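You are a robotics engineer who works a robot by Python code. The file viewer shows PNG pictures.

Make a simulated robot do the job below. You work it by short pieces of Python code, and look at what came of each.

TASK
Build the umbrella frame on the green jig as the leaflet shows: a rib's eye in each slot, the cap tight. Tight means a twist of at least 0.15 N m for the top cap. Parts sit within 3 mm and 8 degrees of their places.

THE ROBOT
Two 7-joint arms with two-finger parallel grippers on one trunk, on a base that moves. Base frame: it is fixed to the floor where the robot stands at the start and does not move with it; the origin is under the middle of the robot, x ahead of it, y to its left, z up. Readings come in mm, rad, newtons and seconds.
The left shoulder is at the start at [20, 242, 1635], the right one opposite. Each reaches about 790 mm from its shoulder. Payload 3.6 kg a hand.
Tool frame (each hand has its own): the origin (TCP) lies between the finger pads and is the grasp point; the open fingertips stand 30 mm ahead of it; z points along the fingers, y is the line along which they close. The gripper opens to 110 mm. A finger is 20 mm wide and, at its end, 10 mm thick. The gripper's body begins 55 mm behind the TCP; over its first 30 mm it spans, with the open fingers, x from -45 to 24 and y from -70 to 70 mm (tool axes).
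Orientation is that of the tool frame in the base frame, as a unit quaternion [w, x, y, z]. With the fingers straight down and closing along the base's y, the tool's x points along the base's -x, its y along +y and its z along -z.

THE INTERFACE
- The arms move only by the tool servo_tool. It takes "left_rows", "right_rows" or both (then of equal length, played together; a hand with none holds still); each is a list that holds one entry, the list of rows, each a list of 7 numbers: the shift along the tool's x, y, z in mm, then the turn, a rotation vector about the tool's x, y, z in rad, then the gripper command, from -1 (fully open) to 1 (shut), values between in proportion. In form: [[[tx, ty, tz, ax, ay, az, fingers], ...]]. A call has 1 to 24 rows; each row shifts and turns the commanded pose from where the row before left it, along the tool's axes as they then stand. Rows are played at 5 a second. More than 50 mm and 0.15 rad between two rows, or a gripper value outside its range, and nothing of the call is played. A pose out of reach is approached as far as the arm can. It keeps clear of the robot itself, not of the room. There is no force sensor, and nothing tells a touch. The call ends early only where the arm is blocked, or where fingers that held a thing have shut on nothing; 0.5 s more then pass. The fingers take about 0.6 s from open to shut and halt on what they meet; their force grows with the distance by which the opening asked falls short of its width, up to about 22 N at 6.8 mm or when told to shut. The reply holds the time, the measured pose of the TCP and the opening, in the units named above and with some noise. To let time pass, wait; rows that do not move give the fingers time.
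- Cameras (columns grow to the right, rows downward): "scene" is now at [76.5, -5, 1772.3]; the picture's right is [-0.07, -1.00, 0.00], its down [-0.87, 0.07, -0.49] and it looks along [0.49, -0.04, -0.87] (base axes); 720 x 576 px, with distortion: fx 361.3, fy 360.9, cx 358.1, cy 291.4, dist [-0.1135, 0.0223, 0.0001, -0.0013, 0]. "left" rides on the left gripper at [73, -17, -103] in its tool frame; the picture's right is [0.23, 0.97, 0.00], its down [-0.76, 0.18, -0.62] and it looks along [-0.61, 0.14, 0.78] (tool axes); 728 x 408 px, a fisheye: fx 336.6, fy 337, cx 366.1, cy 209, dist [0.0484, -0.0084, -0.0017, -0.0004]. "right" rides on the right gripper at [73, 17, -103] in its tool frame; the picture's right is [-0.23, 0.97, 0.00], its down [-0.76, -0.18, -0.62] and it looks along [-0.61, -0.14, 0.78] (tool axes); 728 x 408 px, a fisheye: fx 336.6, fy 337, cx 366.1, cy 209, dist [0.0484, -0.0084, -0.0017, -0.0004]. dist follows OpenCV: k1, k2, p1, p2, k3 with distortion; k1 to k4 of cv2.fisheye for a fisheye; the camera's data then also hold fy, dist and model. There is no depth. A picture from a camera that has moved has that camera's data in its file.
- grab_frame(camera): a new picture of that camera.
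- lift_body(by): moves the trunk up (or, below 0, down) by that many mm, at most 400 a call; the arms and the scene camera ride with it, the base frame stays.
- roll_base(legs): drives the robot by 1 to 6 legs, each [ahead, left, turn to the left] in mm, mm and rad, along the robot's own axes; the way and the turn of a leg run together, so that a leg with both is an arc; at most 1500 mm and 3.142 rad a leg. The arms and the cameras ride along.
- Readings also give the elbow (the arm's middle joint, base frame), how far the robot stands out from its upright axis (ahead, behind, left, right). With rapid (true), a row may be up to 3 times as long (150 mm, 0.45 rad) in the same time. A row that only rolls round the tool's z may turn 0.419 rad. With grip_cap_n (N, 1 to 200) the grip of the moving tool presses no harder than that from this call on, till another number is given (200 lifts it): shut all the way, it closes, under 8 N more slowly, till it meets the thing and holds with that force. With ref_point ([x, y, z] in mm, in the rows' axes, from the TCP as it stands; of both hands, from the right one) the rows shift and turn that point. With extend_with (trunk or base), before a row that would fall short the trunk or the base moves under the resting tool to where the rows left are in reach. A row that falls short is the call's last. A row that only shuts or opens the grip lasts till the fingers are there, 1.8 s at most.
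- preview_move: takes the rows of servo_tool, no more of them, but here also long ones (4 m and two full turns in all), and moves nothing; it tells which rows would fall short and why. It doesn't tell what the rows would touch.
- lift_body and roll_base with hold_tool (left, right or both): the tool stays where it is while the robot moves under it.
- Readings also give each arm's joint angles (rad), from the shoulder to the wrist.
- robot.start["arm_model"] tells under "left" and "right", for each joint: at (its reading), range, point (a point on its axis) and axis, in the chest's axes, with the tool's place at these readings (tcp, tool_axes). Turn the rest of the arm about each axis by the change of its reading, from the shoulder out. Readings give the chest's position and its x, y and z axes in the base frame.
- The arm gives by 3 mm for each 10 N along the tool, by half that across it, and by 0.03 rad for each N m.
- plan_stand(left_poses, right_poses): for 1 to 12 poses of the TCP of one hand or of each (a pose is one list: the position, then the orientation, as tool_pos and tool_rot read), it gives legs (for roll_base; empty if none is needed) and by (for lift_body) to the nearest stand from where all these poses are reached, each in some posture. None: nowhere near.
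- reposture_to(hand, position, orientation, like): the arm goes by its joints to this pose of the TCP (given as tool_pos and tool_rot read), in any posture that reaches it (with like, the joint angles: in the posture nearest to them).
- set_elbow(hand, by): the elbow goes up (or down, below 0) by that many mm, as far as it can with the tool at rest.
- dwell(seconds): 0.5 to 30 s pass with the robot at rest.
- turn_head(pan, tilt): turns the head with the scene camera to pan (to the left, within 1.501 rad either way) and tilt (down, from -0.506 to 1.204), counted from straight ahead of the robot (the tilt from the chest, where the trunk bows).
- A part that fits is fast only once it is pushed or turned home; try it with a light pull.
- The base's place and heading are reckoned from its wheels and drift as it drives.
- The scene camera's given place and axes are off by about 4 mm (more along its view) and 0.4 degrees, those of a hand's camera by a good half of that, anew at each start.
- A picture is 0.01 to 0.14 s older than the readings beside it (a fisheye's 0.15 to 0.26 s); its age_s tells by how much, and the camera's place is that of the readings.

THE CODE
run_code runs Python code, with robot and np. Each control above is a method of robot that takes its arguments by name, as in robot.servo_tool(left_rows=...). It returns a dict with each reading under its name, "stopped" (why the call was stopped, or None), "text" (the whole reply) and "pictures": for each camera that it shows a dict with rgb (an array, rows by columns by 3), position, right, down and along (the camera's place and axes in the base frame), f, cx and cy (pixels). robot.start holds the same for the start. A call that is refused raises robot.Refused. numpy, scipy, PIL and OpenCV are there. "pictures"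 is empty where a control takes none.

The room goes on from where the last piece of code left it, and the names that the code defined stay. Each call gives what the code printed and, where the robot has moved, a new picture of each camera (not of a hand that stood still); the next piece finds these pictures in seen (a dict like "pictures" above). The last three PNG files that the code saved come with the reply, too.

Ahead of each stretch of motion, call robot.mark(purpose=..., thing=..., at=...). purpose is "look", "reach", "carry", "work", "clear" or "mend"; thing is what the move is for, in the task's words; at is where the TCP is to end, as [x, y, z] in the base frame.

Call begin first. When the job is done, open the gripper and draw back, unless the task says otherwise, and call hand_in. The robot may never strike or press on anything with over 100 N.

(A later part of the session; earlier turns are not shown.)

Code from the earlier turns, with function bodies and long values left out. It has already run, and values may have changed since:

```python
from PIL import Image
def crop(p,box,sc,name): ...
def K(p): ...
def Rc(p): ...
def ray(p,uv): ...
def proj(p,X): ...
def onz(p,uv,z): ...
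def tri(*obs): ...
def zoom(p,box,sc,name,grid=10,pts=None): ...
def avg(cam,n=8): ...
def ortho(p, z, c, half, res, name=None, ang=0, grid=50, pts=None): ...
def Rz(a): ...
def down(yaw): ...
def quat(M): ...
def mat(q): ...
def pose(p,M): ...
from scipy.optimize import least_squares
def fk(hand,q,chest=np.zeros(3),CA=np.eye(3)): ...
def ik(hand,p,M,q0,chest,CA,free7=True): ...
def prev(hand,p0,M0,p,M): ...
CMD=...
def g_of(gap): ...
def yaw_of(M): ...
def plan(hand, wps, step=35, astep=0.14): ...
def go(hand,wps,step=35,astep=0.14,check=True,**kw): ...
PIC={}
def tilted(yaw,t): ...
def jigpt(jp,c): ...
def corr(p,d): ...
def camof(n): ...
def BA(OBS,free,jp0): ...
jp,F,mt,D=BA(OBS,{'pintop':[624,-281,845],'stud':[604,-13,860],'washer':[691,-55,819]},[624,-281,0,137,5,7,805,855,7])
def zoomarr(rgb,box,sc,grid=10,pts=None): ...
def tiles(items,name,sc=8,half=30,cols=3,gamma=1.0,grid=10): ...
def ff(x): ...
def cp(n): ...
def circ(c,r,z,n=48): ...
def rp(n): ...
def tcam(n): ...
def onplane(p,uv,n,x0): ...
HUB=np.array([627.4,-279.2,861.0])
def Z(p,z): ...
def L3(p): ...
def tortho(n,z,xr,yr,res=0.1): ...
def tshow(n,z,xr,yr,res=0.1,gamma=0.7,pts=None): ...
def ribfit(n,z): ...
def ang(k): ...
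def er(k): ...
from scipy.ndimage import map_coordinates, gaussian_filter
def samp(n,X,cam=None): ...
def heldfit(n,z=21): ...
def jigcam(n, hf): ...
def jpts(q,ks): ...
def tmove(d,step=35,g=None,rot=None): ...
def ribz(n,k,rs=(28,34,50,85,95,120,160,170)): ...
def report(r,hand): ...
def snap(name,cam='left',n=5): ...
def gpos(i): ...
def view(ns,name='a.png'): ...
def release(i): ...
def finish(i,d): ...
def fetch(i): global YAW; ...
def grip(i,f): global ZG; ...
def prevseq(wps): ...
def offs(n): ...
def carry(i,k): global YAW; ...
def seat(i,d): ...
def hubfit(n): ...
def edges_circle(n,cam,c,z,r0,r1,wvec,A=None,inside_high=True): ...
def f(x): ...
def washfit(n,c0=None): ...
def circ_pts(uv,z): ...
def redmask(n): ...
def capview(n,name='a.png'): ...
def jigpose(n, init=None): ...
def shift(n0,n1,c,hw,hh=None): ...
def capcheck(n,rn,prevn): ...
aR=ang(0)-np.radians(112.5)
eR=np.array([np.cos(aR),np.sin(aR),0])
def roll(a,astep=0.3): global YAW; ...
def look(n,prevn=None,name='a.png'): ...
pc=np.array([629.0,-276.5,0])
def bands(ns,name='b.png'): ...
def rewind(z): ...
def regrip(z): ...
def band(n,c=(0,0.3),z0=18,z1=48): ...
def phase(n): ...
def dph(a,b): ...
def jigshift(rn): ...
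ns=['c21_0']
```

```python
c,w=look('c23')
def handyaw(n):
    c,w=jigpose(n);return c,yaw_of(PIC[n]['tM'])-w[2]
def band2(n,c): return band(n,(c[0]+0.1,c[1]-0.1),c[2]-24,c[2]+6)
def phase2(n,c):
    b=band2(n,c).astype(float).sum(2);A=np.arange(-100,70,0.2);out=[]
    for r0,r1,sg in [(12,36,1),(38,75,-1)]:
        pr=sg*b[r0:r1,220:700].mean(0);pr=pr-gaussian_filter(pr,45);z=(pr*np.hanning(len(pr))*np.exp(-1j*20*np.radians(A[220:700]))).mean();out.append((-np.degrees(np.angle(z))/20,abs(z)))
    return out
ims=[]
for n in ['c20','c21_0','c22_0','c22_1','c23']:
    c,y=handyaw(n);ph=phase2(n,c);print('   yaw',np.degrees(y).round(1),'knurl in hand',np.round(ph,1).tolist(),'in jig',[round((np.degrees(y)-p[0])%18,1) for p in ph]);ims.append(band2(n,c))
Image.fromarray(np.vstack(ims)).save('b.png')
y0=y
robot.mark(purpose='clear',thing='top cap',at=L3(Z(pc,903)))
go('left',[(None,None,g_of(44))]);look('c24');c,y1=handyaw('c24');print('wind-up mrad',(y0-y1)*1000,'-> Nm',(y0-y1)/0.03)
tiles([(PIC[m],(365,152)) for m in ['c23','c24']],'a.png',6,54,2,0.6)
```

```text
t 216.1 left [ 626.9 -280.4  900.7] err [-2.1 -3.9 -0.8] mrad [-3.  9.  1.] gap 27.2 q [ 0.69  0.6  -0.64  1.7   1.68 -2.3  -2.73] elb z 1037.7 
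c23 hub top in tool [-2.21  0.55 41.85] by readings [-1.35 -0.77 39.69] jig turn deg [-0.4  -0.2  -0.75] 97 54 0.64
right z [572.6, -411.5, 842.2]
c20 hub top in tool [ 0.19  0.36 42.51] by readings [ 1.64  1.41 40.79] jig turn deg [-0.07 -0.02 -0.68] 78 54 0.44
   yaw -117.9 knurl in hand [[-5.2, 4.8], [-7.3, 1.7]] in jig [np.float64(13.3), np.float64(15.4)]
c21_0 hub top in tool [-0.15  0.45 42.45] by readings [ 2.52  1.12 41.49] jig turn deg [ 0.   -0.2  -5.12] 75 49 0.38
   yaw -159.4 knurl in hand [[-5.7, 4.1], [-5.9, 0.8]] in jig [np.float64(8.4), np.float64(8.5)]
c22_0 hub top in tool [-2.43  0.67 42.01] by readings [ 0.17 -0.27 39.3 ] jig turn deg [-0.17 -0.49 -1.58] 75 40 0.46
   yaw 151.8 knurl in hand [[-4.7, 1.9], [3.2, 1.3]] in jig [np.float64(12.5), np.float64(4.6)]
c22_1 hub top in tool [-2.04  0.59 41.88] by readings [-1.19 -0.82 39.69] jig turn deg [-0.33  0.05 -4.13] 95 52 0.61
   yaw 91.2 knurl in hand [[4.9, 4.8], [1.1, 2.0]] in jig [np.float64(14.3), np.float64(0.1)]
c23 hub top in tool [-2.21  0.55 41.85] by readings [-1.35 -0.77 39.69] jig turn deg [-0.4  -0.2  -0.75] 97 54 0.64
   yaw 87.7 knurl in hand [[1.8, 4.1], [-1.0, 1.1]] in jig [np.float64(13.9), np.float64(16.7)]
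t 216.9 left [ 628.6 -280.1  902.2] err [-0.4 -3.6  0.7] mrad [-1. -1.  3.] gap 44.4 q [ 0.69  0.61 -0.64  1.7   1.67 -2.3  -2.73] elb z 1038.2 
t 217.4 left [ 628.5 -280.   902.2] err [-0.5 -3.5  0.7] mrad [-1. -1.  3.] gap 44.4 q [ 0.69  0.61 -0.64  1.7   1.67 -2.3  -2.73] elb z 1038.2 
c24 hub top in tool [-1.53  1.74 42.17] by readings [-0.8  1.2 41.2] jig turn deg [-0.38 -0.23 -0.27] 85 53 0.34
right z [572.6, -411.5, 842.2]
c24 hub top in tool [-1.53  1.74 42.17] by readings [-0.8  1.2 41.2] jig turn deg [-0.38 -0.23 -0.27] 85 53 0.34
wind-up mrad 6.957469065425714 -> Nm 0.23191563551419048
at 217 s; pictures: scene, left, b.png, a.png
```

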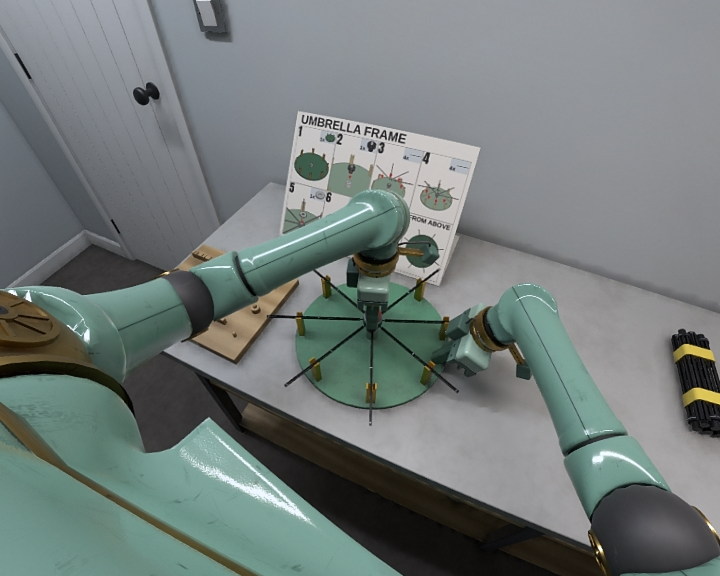

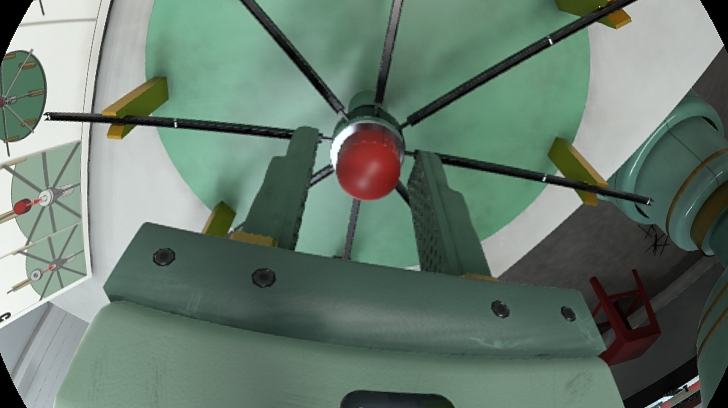

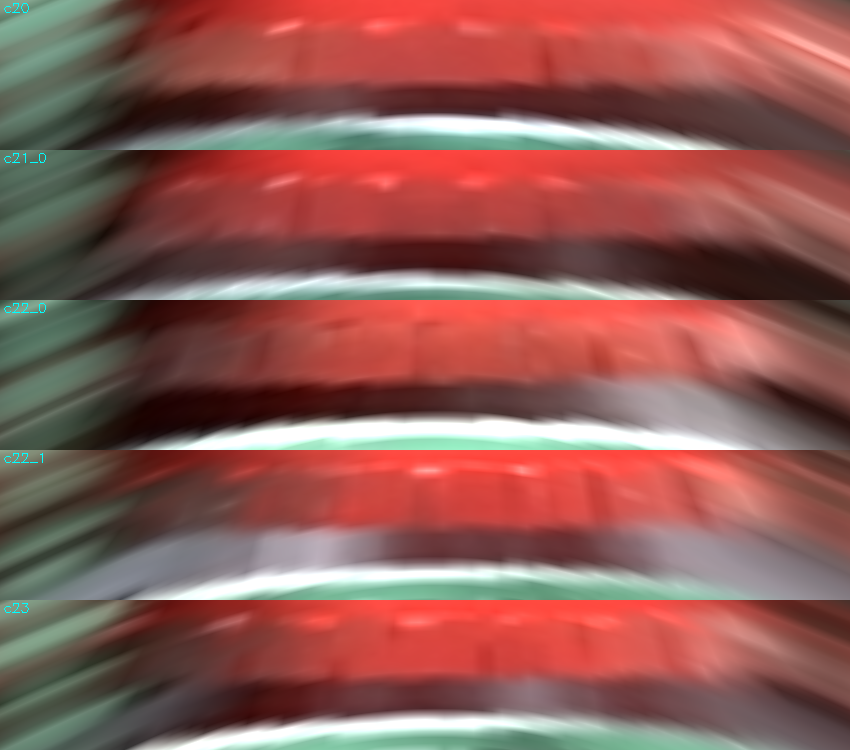

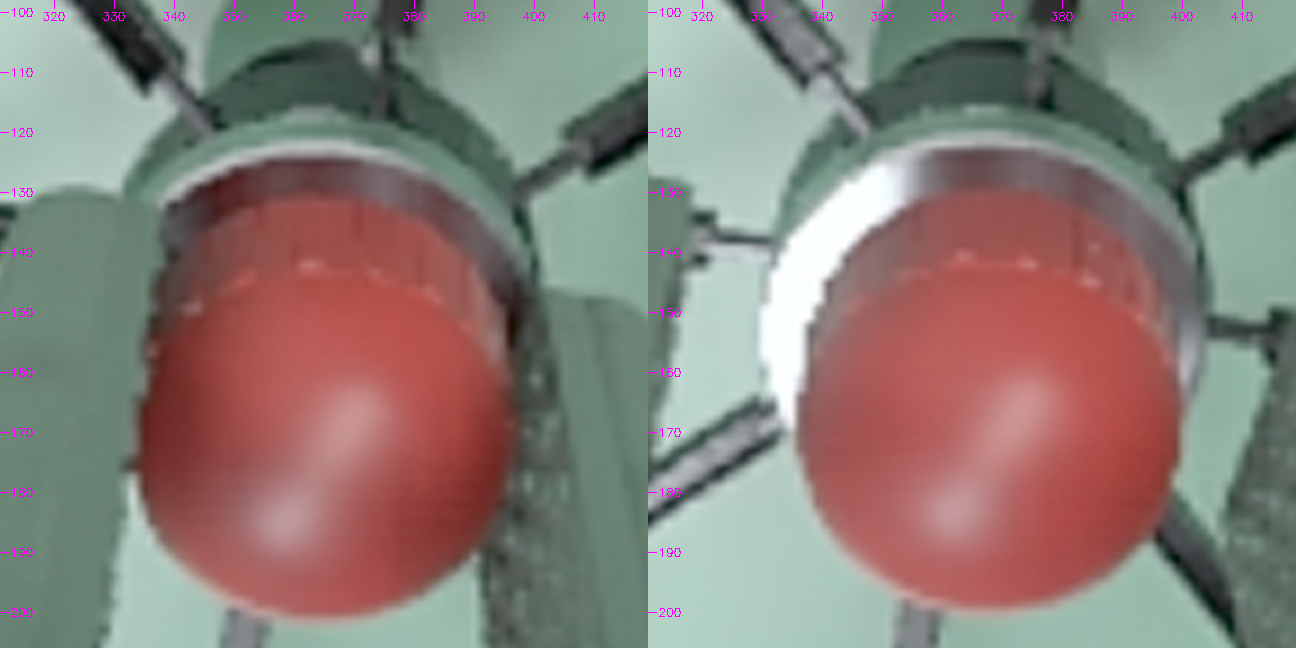

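```python
def go2(wl,wr):
    rl,sl=plan('left',wl);rr,sr=plan('right',wr);n=max(len(rl),len(rr))
    rl+= [[0.]*6+[rl[-1][6]]]*(n-len(rl));rr+=[[0.]*6+[rr[-1][6]]]*(n-len(rr))
    t=robot.preview_move(left_rows=[rl],right_rows=[rr])['text'];assert 'every row is in reach' in t,t
    r=robot.servo_tool(left_rows=[rl],right_rows=[rr]);CMD['left']=list(sl[-1]);CMD['right']=list(sr[-1]);report(r,'left');report(r,'right');return r
robot.mark(purpose='clear',thing='finished umbrella frame',at=[600,-170,985])
go2([(Z(pc,945),None,None,15),([600,-170,985],('dyaw',0.7),-1.0,25)],
    [(Z(HUB+144*eR,856),None,None,11),(Z(HUB+180*eR,905),None,None,31),(Z(HUB+262*eR,908),tilted(aR+np.pi,np.radians(40)),-1.0,28)])
r=robot.dwell(seconds=1.0);report(r,'left')
snap('f1');snap('r40','right',8);snap('s40','scene',8)
zoom(PIC['s40'],(255,235,495,435),5,'a.png',0)
Image.fromarray(zoomarr(PIC['r40']['rgb'],(250,70,530,265),4.2,0)[::-1,::-1]).save('b.png')
```

```text
t 219.9 left [ 598.8 -170.3  982.2] err [-1.2 -0.3 -2.8] mrad [-1.  3.  3.] gap 109.4 q [ 0.66  1.1  -0.63  2.1   2.   -2.19 -1.96] elb z 1128.4 
t 219.9 right [ 527.7 -523.2  906.7] err [-1.85 -0.96 -1.3 ] mrad [-1.  4. -2.] gap 110.0 q [ 0.81  0.08 -0.58  1.17  1.67 -1.83 -0.63] elb z 1029.4 
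t 220.9 left [ 598.6 -171.   984.5] err [-1.4 -1.  -0.5] mrad [-1.  3. -0.] gap 109.4 q [ 0.67  1.1  -0.63  2.1   2.   -2.2  -1.95] elb z 1128.4
at 221 s; pictures: scene, right, left, a.png, b.png
```

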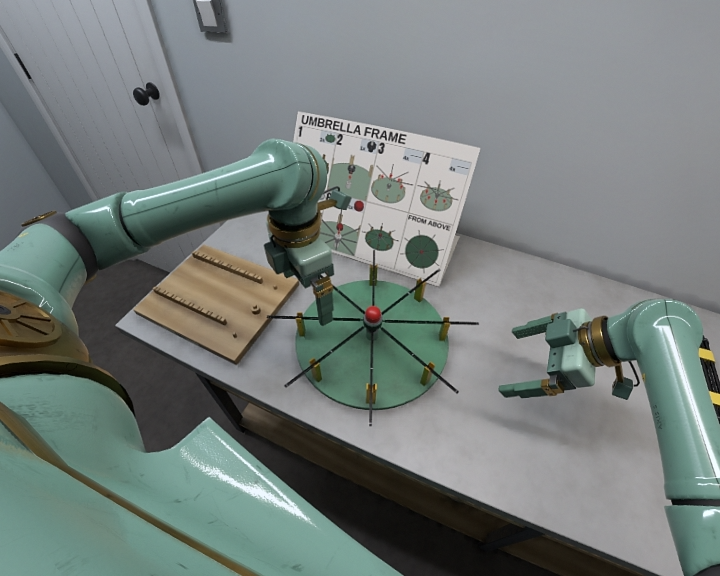

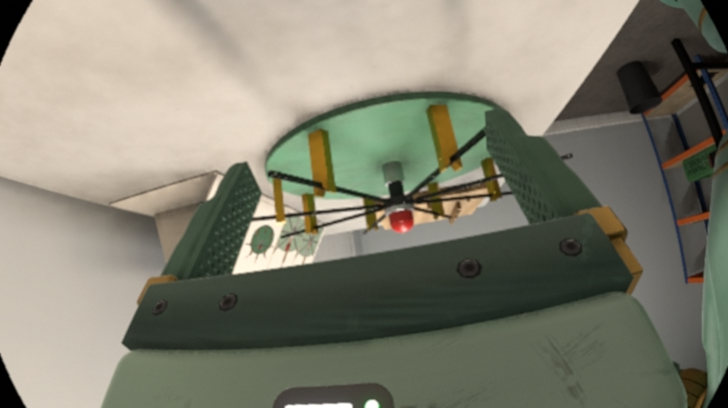

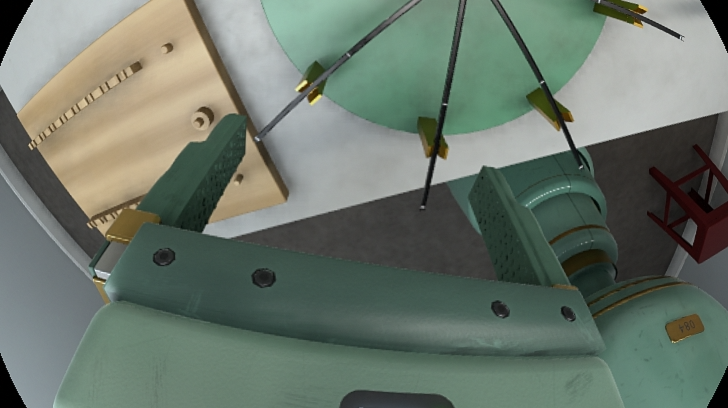

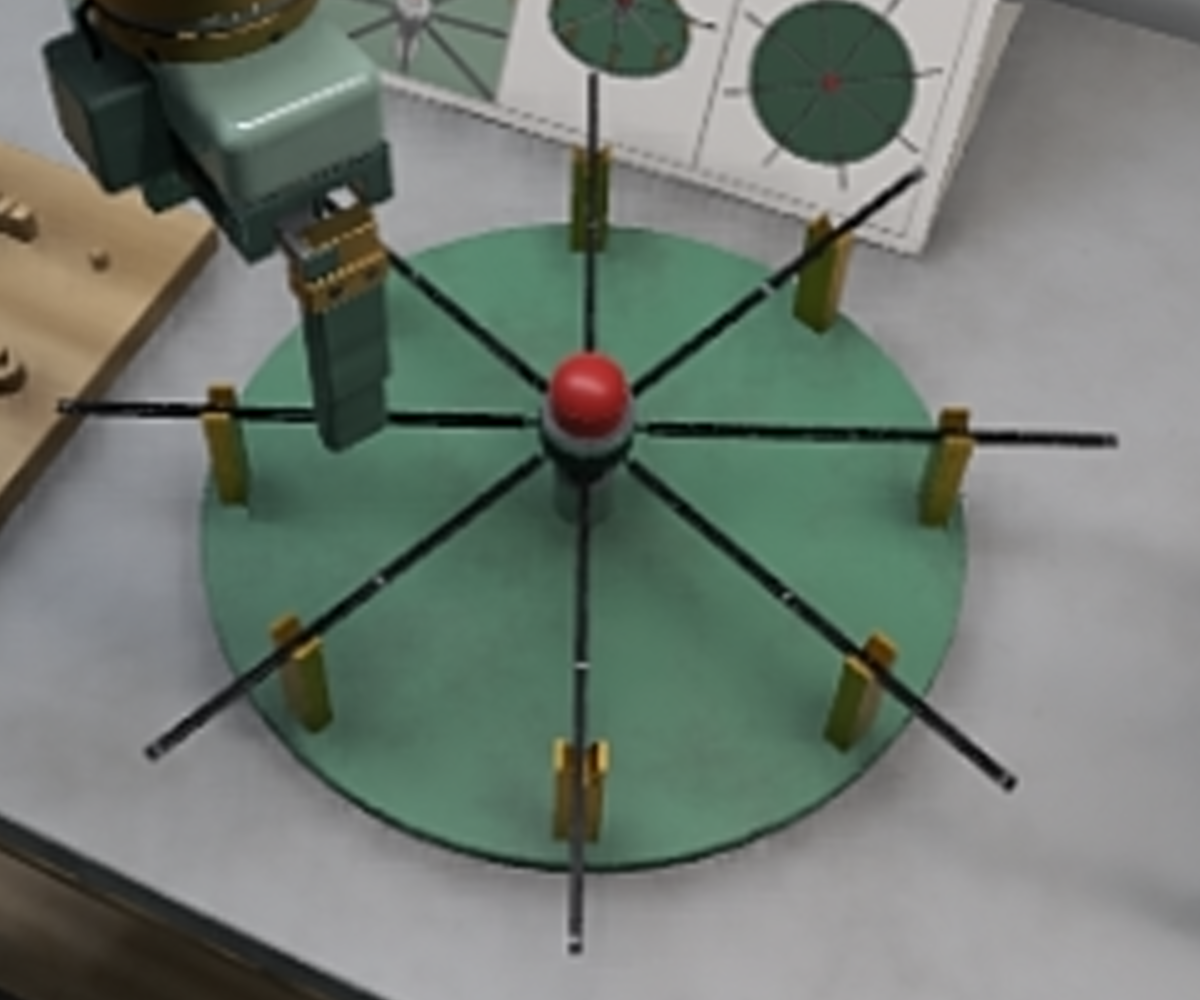

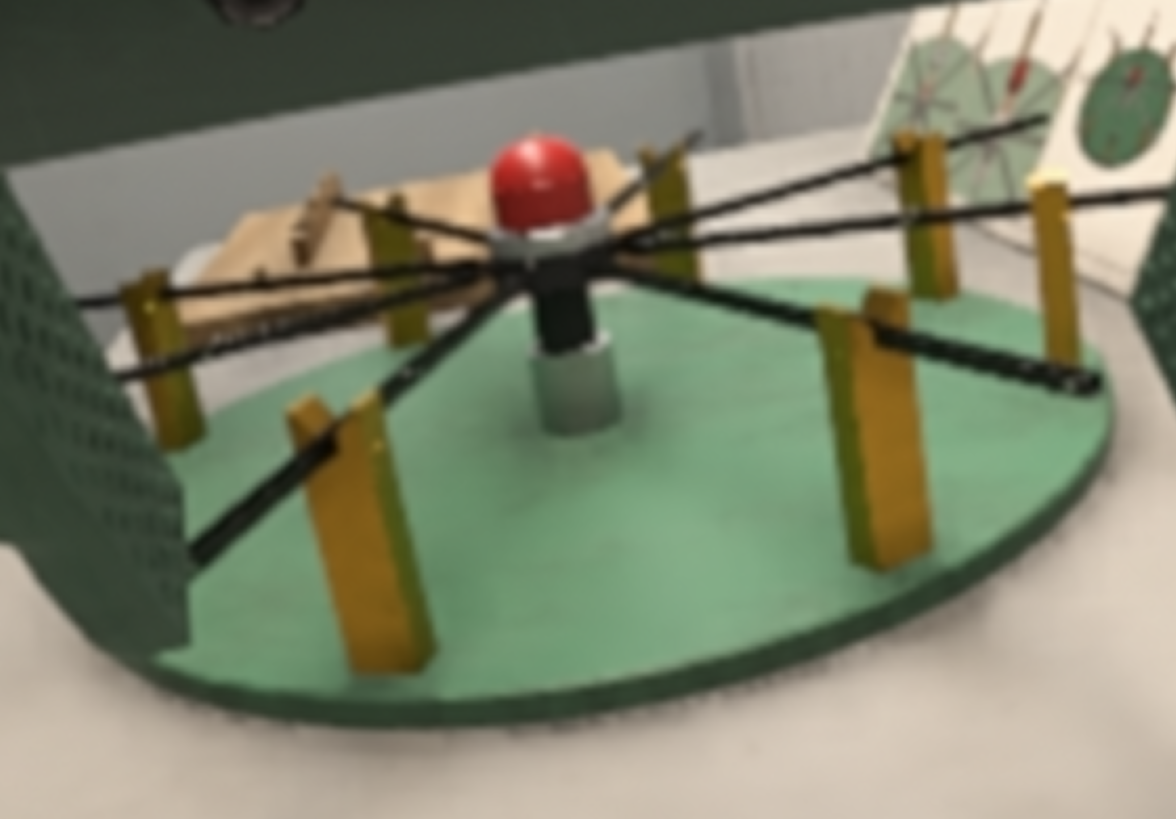

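```python
sc=corr(PIC['s40'],mt['scene'])
tips={0:(594,73),7:(922,170),6:(1118,441),5:(1014,788),4:(575,953),3:(147,757),2:(57,406)}
T={k:onz(sc,(255+u/5,235+v/5),858) for k,(u,v) in tips.items()};P_=np.array(list(T.values()))
s=least_squares(lambda x:np.linalg.norm(P_[:,:2]-x[:2],axis=1)-x[2],[627,-279,199]);print(s.x,dict(zip(T,s.fun.round(1))),[round(float((np.degrees(np.arctan2(T[k][1]-s.x[1],T[k][0]-s.x[0]))-45*k+180)%360-180),1) for k in T])
ims=[]
for n in ['c22_0','c24']:
    c,w=jigpose(n);ims.append(tshow(n,c[2]+3,(-35,40),(-38,38),0.13,pts=circ(c,23.2,0,72)))
Image.fromarray(np.hstack(ims)).save('a.png')
Image.fromarray(np.hstack([zoomarr(PIC['r26']['rgb'],(370,175,430,265),8,0)[::-1,::-1],zoomarr(PIC['r40']['rgb'],(368,153,428,243),8,0)[::-1,::-1]])).save('b.png')
```

```text
[ 624.02 -279.35  197.74] {0: np.float64(-2.2), 7: np.float64(1.1), 6: np.float64(1.0), 5: np.float64(-0.4), 4: np.float64(-0.8), 3: np.float64(-0.4), 2: np.float64(1.7)} [0.5, 1.0, 1.3, 1.0, 0.4, -0.1, -0.3]
c22_0 hub top in tool [-2.43  0.67 42.01] by readings [ 0.17 -0.27 39.3 ] jig turn deg [-0.17 -0.49 -1.58] 75 40 0.46
c24 hub top in tool [-1.53  1.74 42.17] by readings [-0.8  1.2 41.2] jig turn deg [-0.38 -0.23 -0.27] 85 53 0.34
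at 221 s; pictures: a.png, b.png
```

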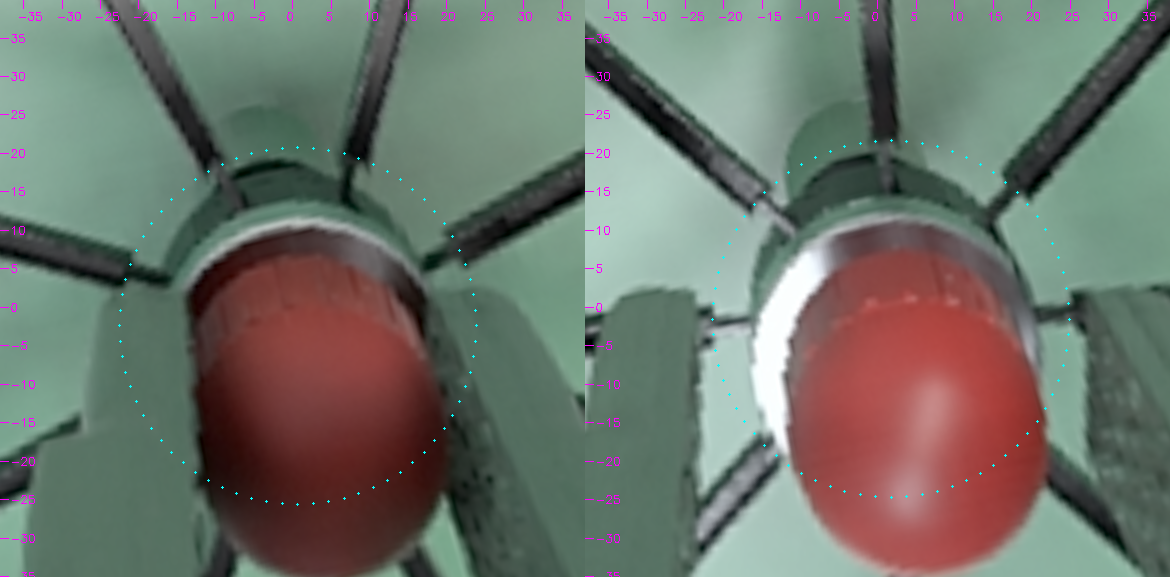

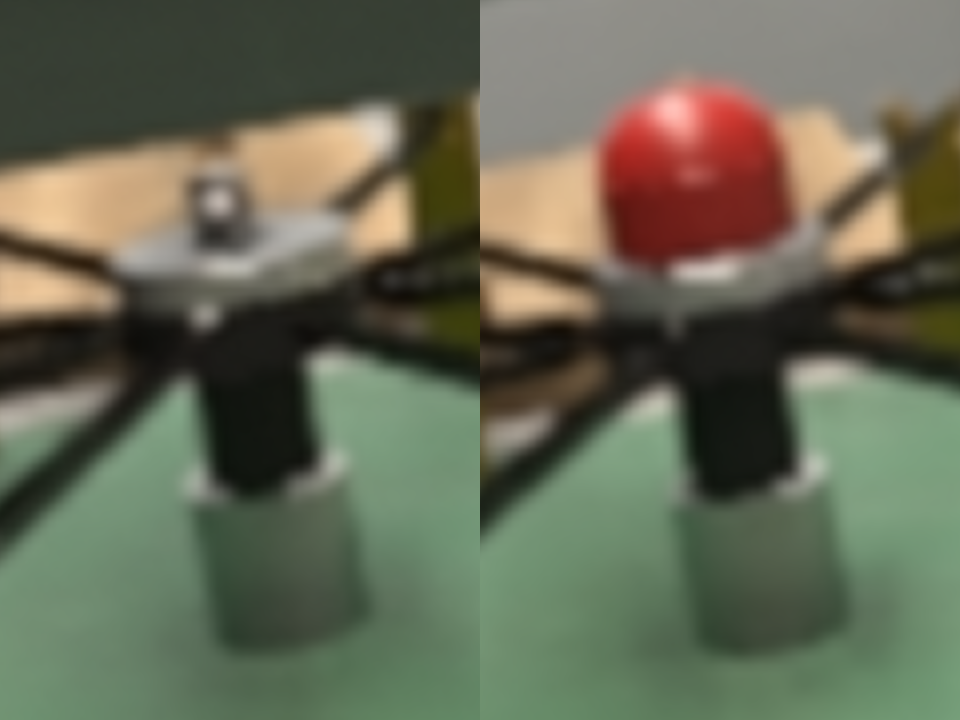

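Request:
hand_in()

```text
Handed in.
```

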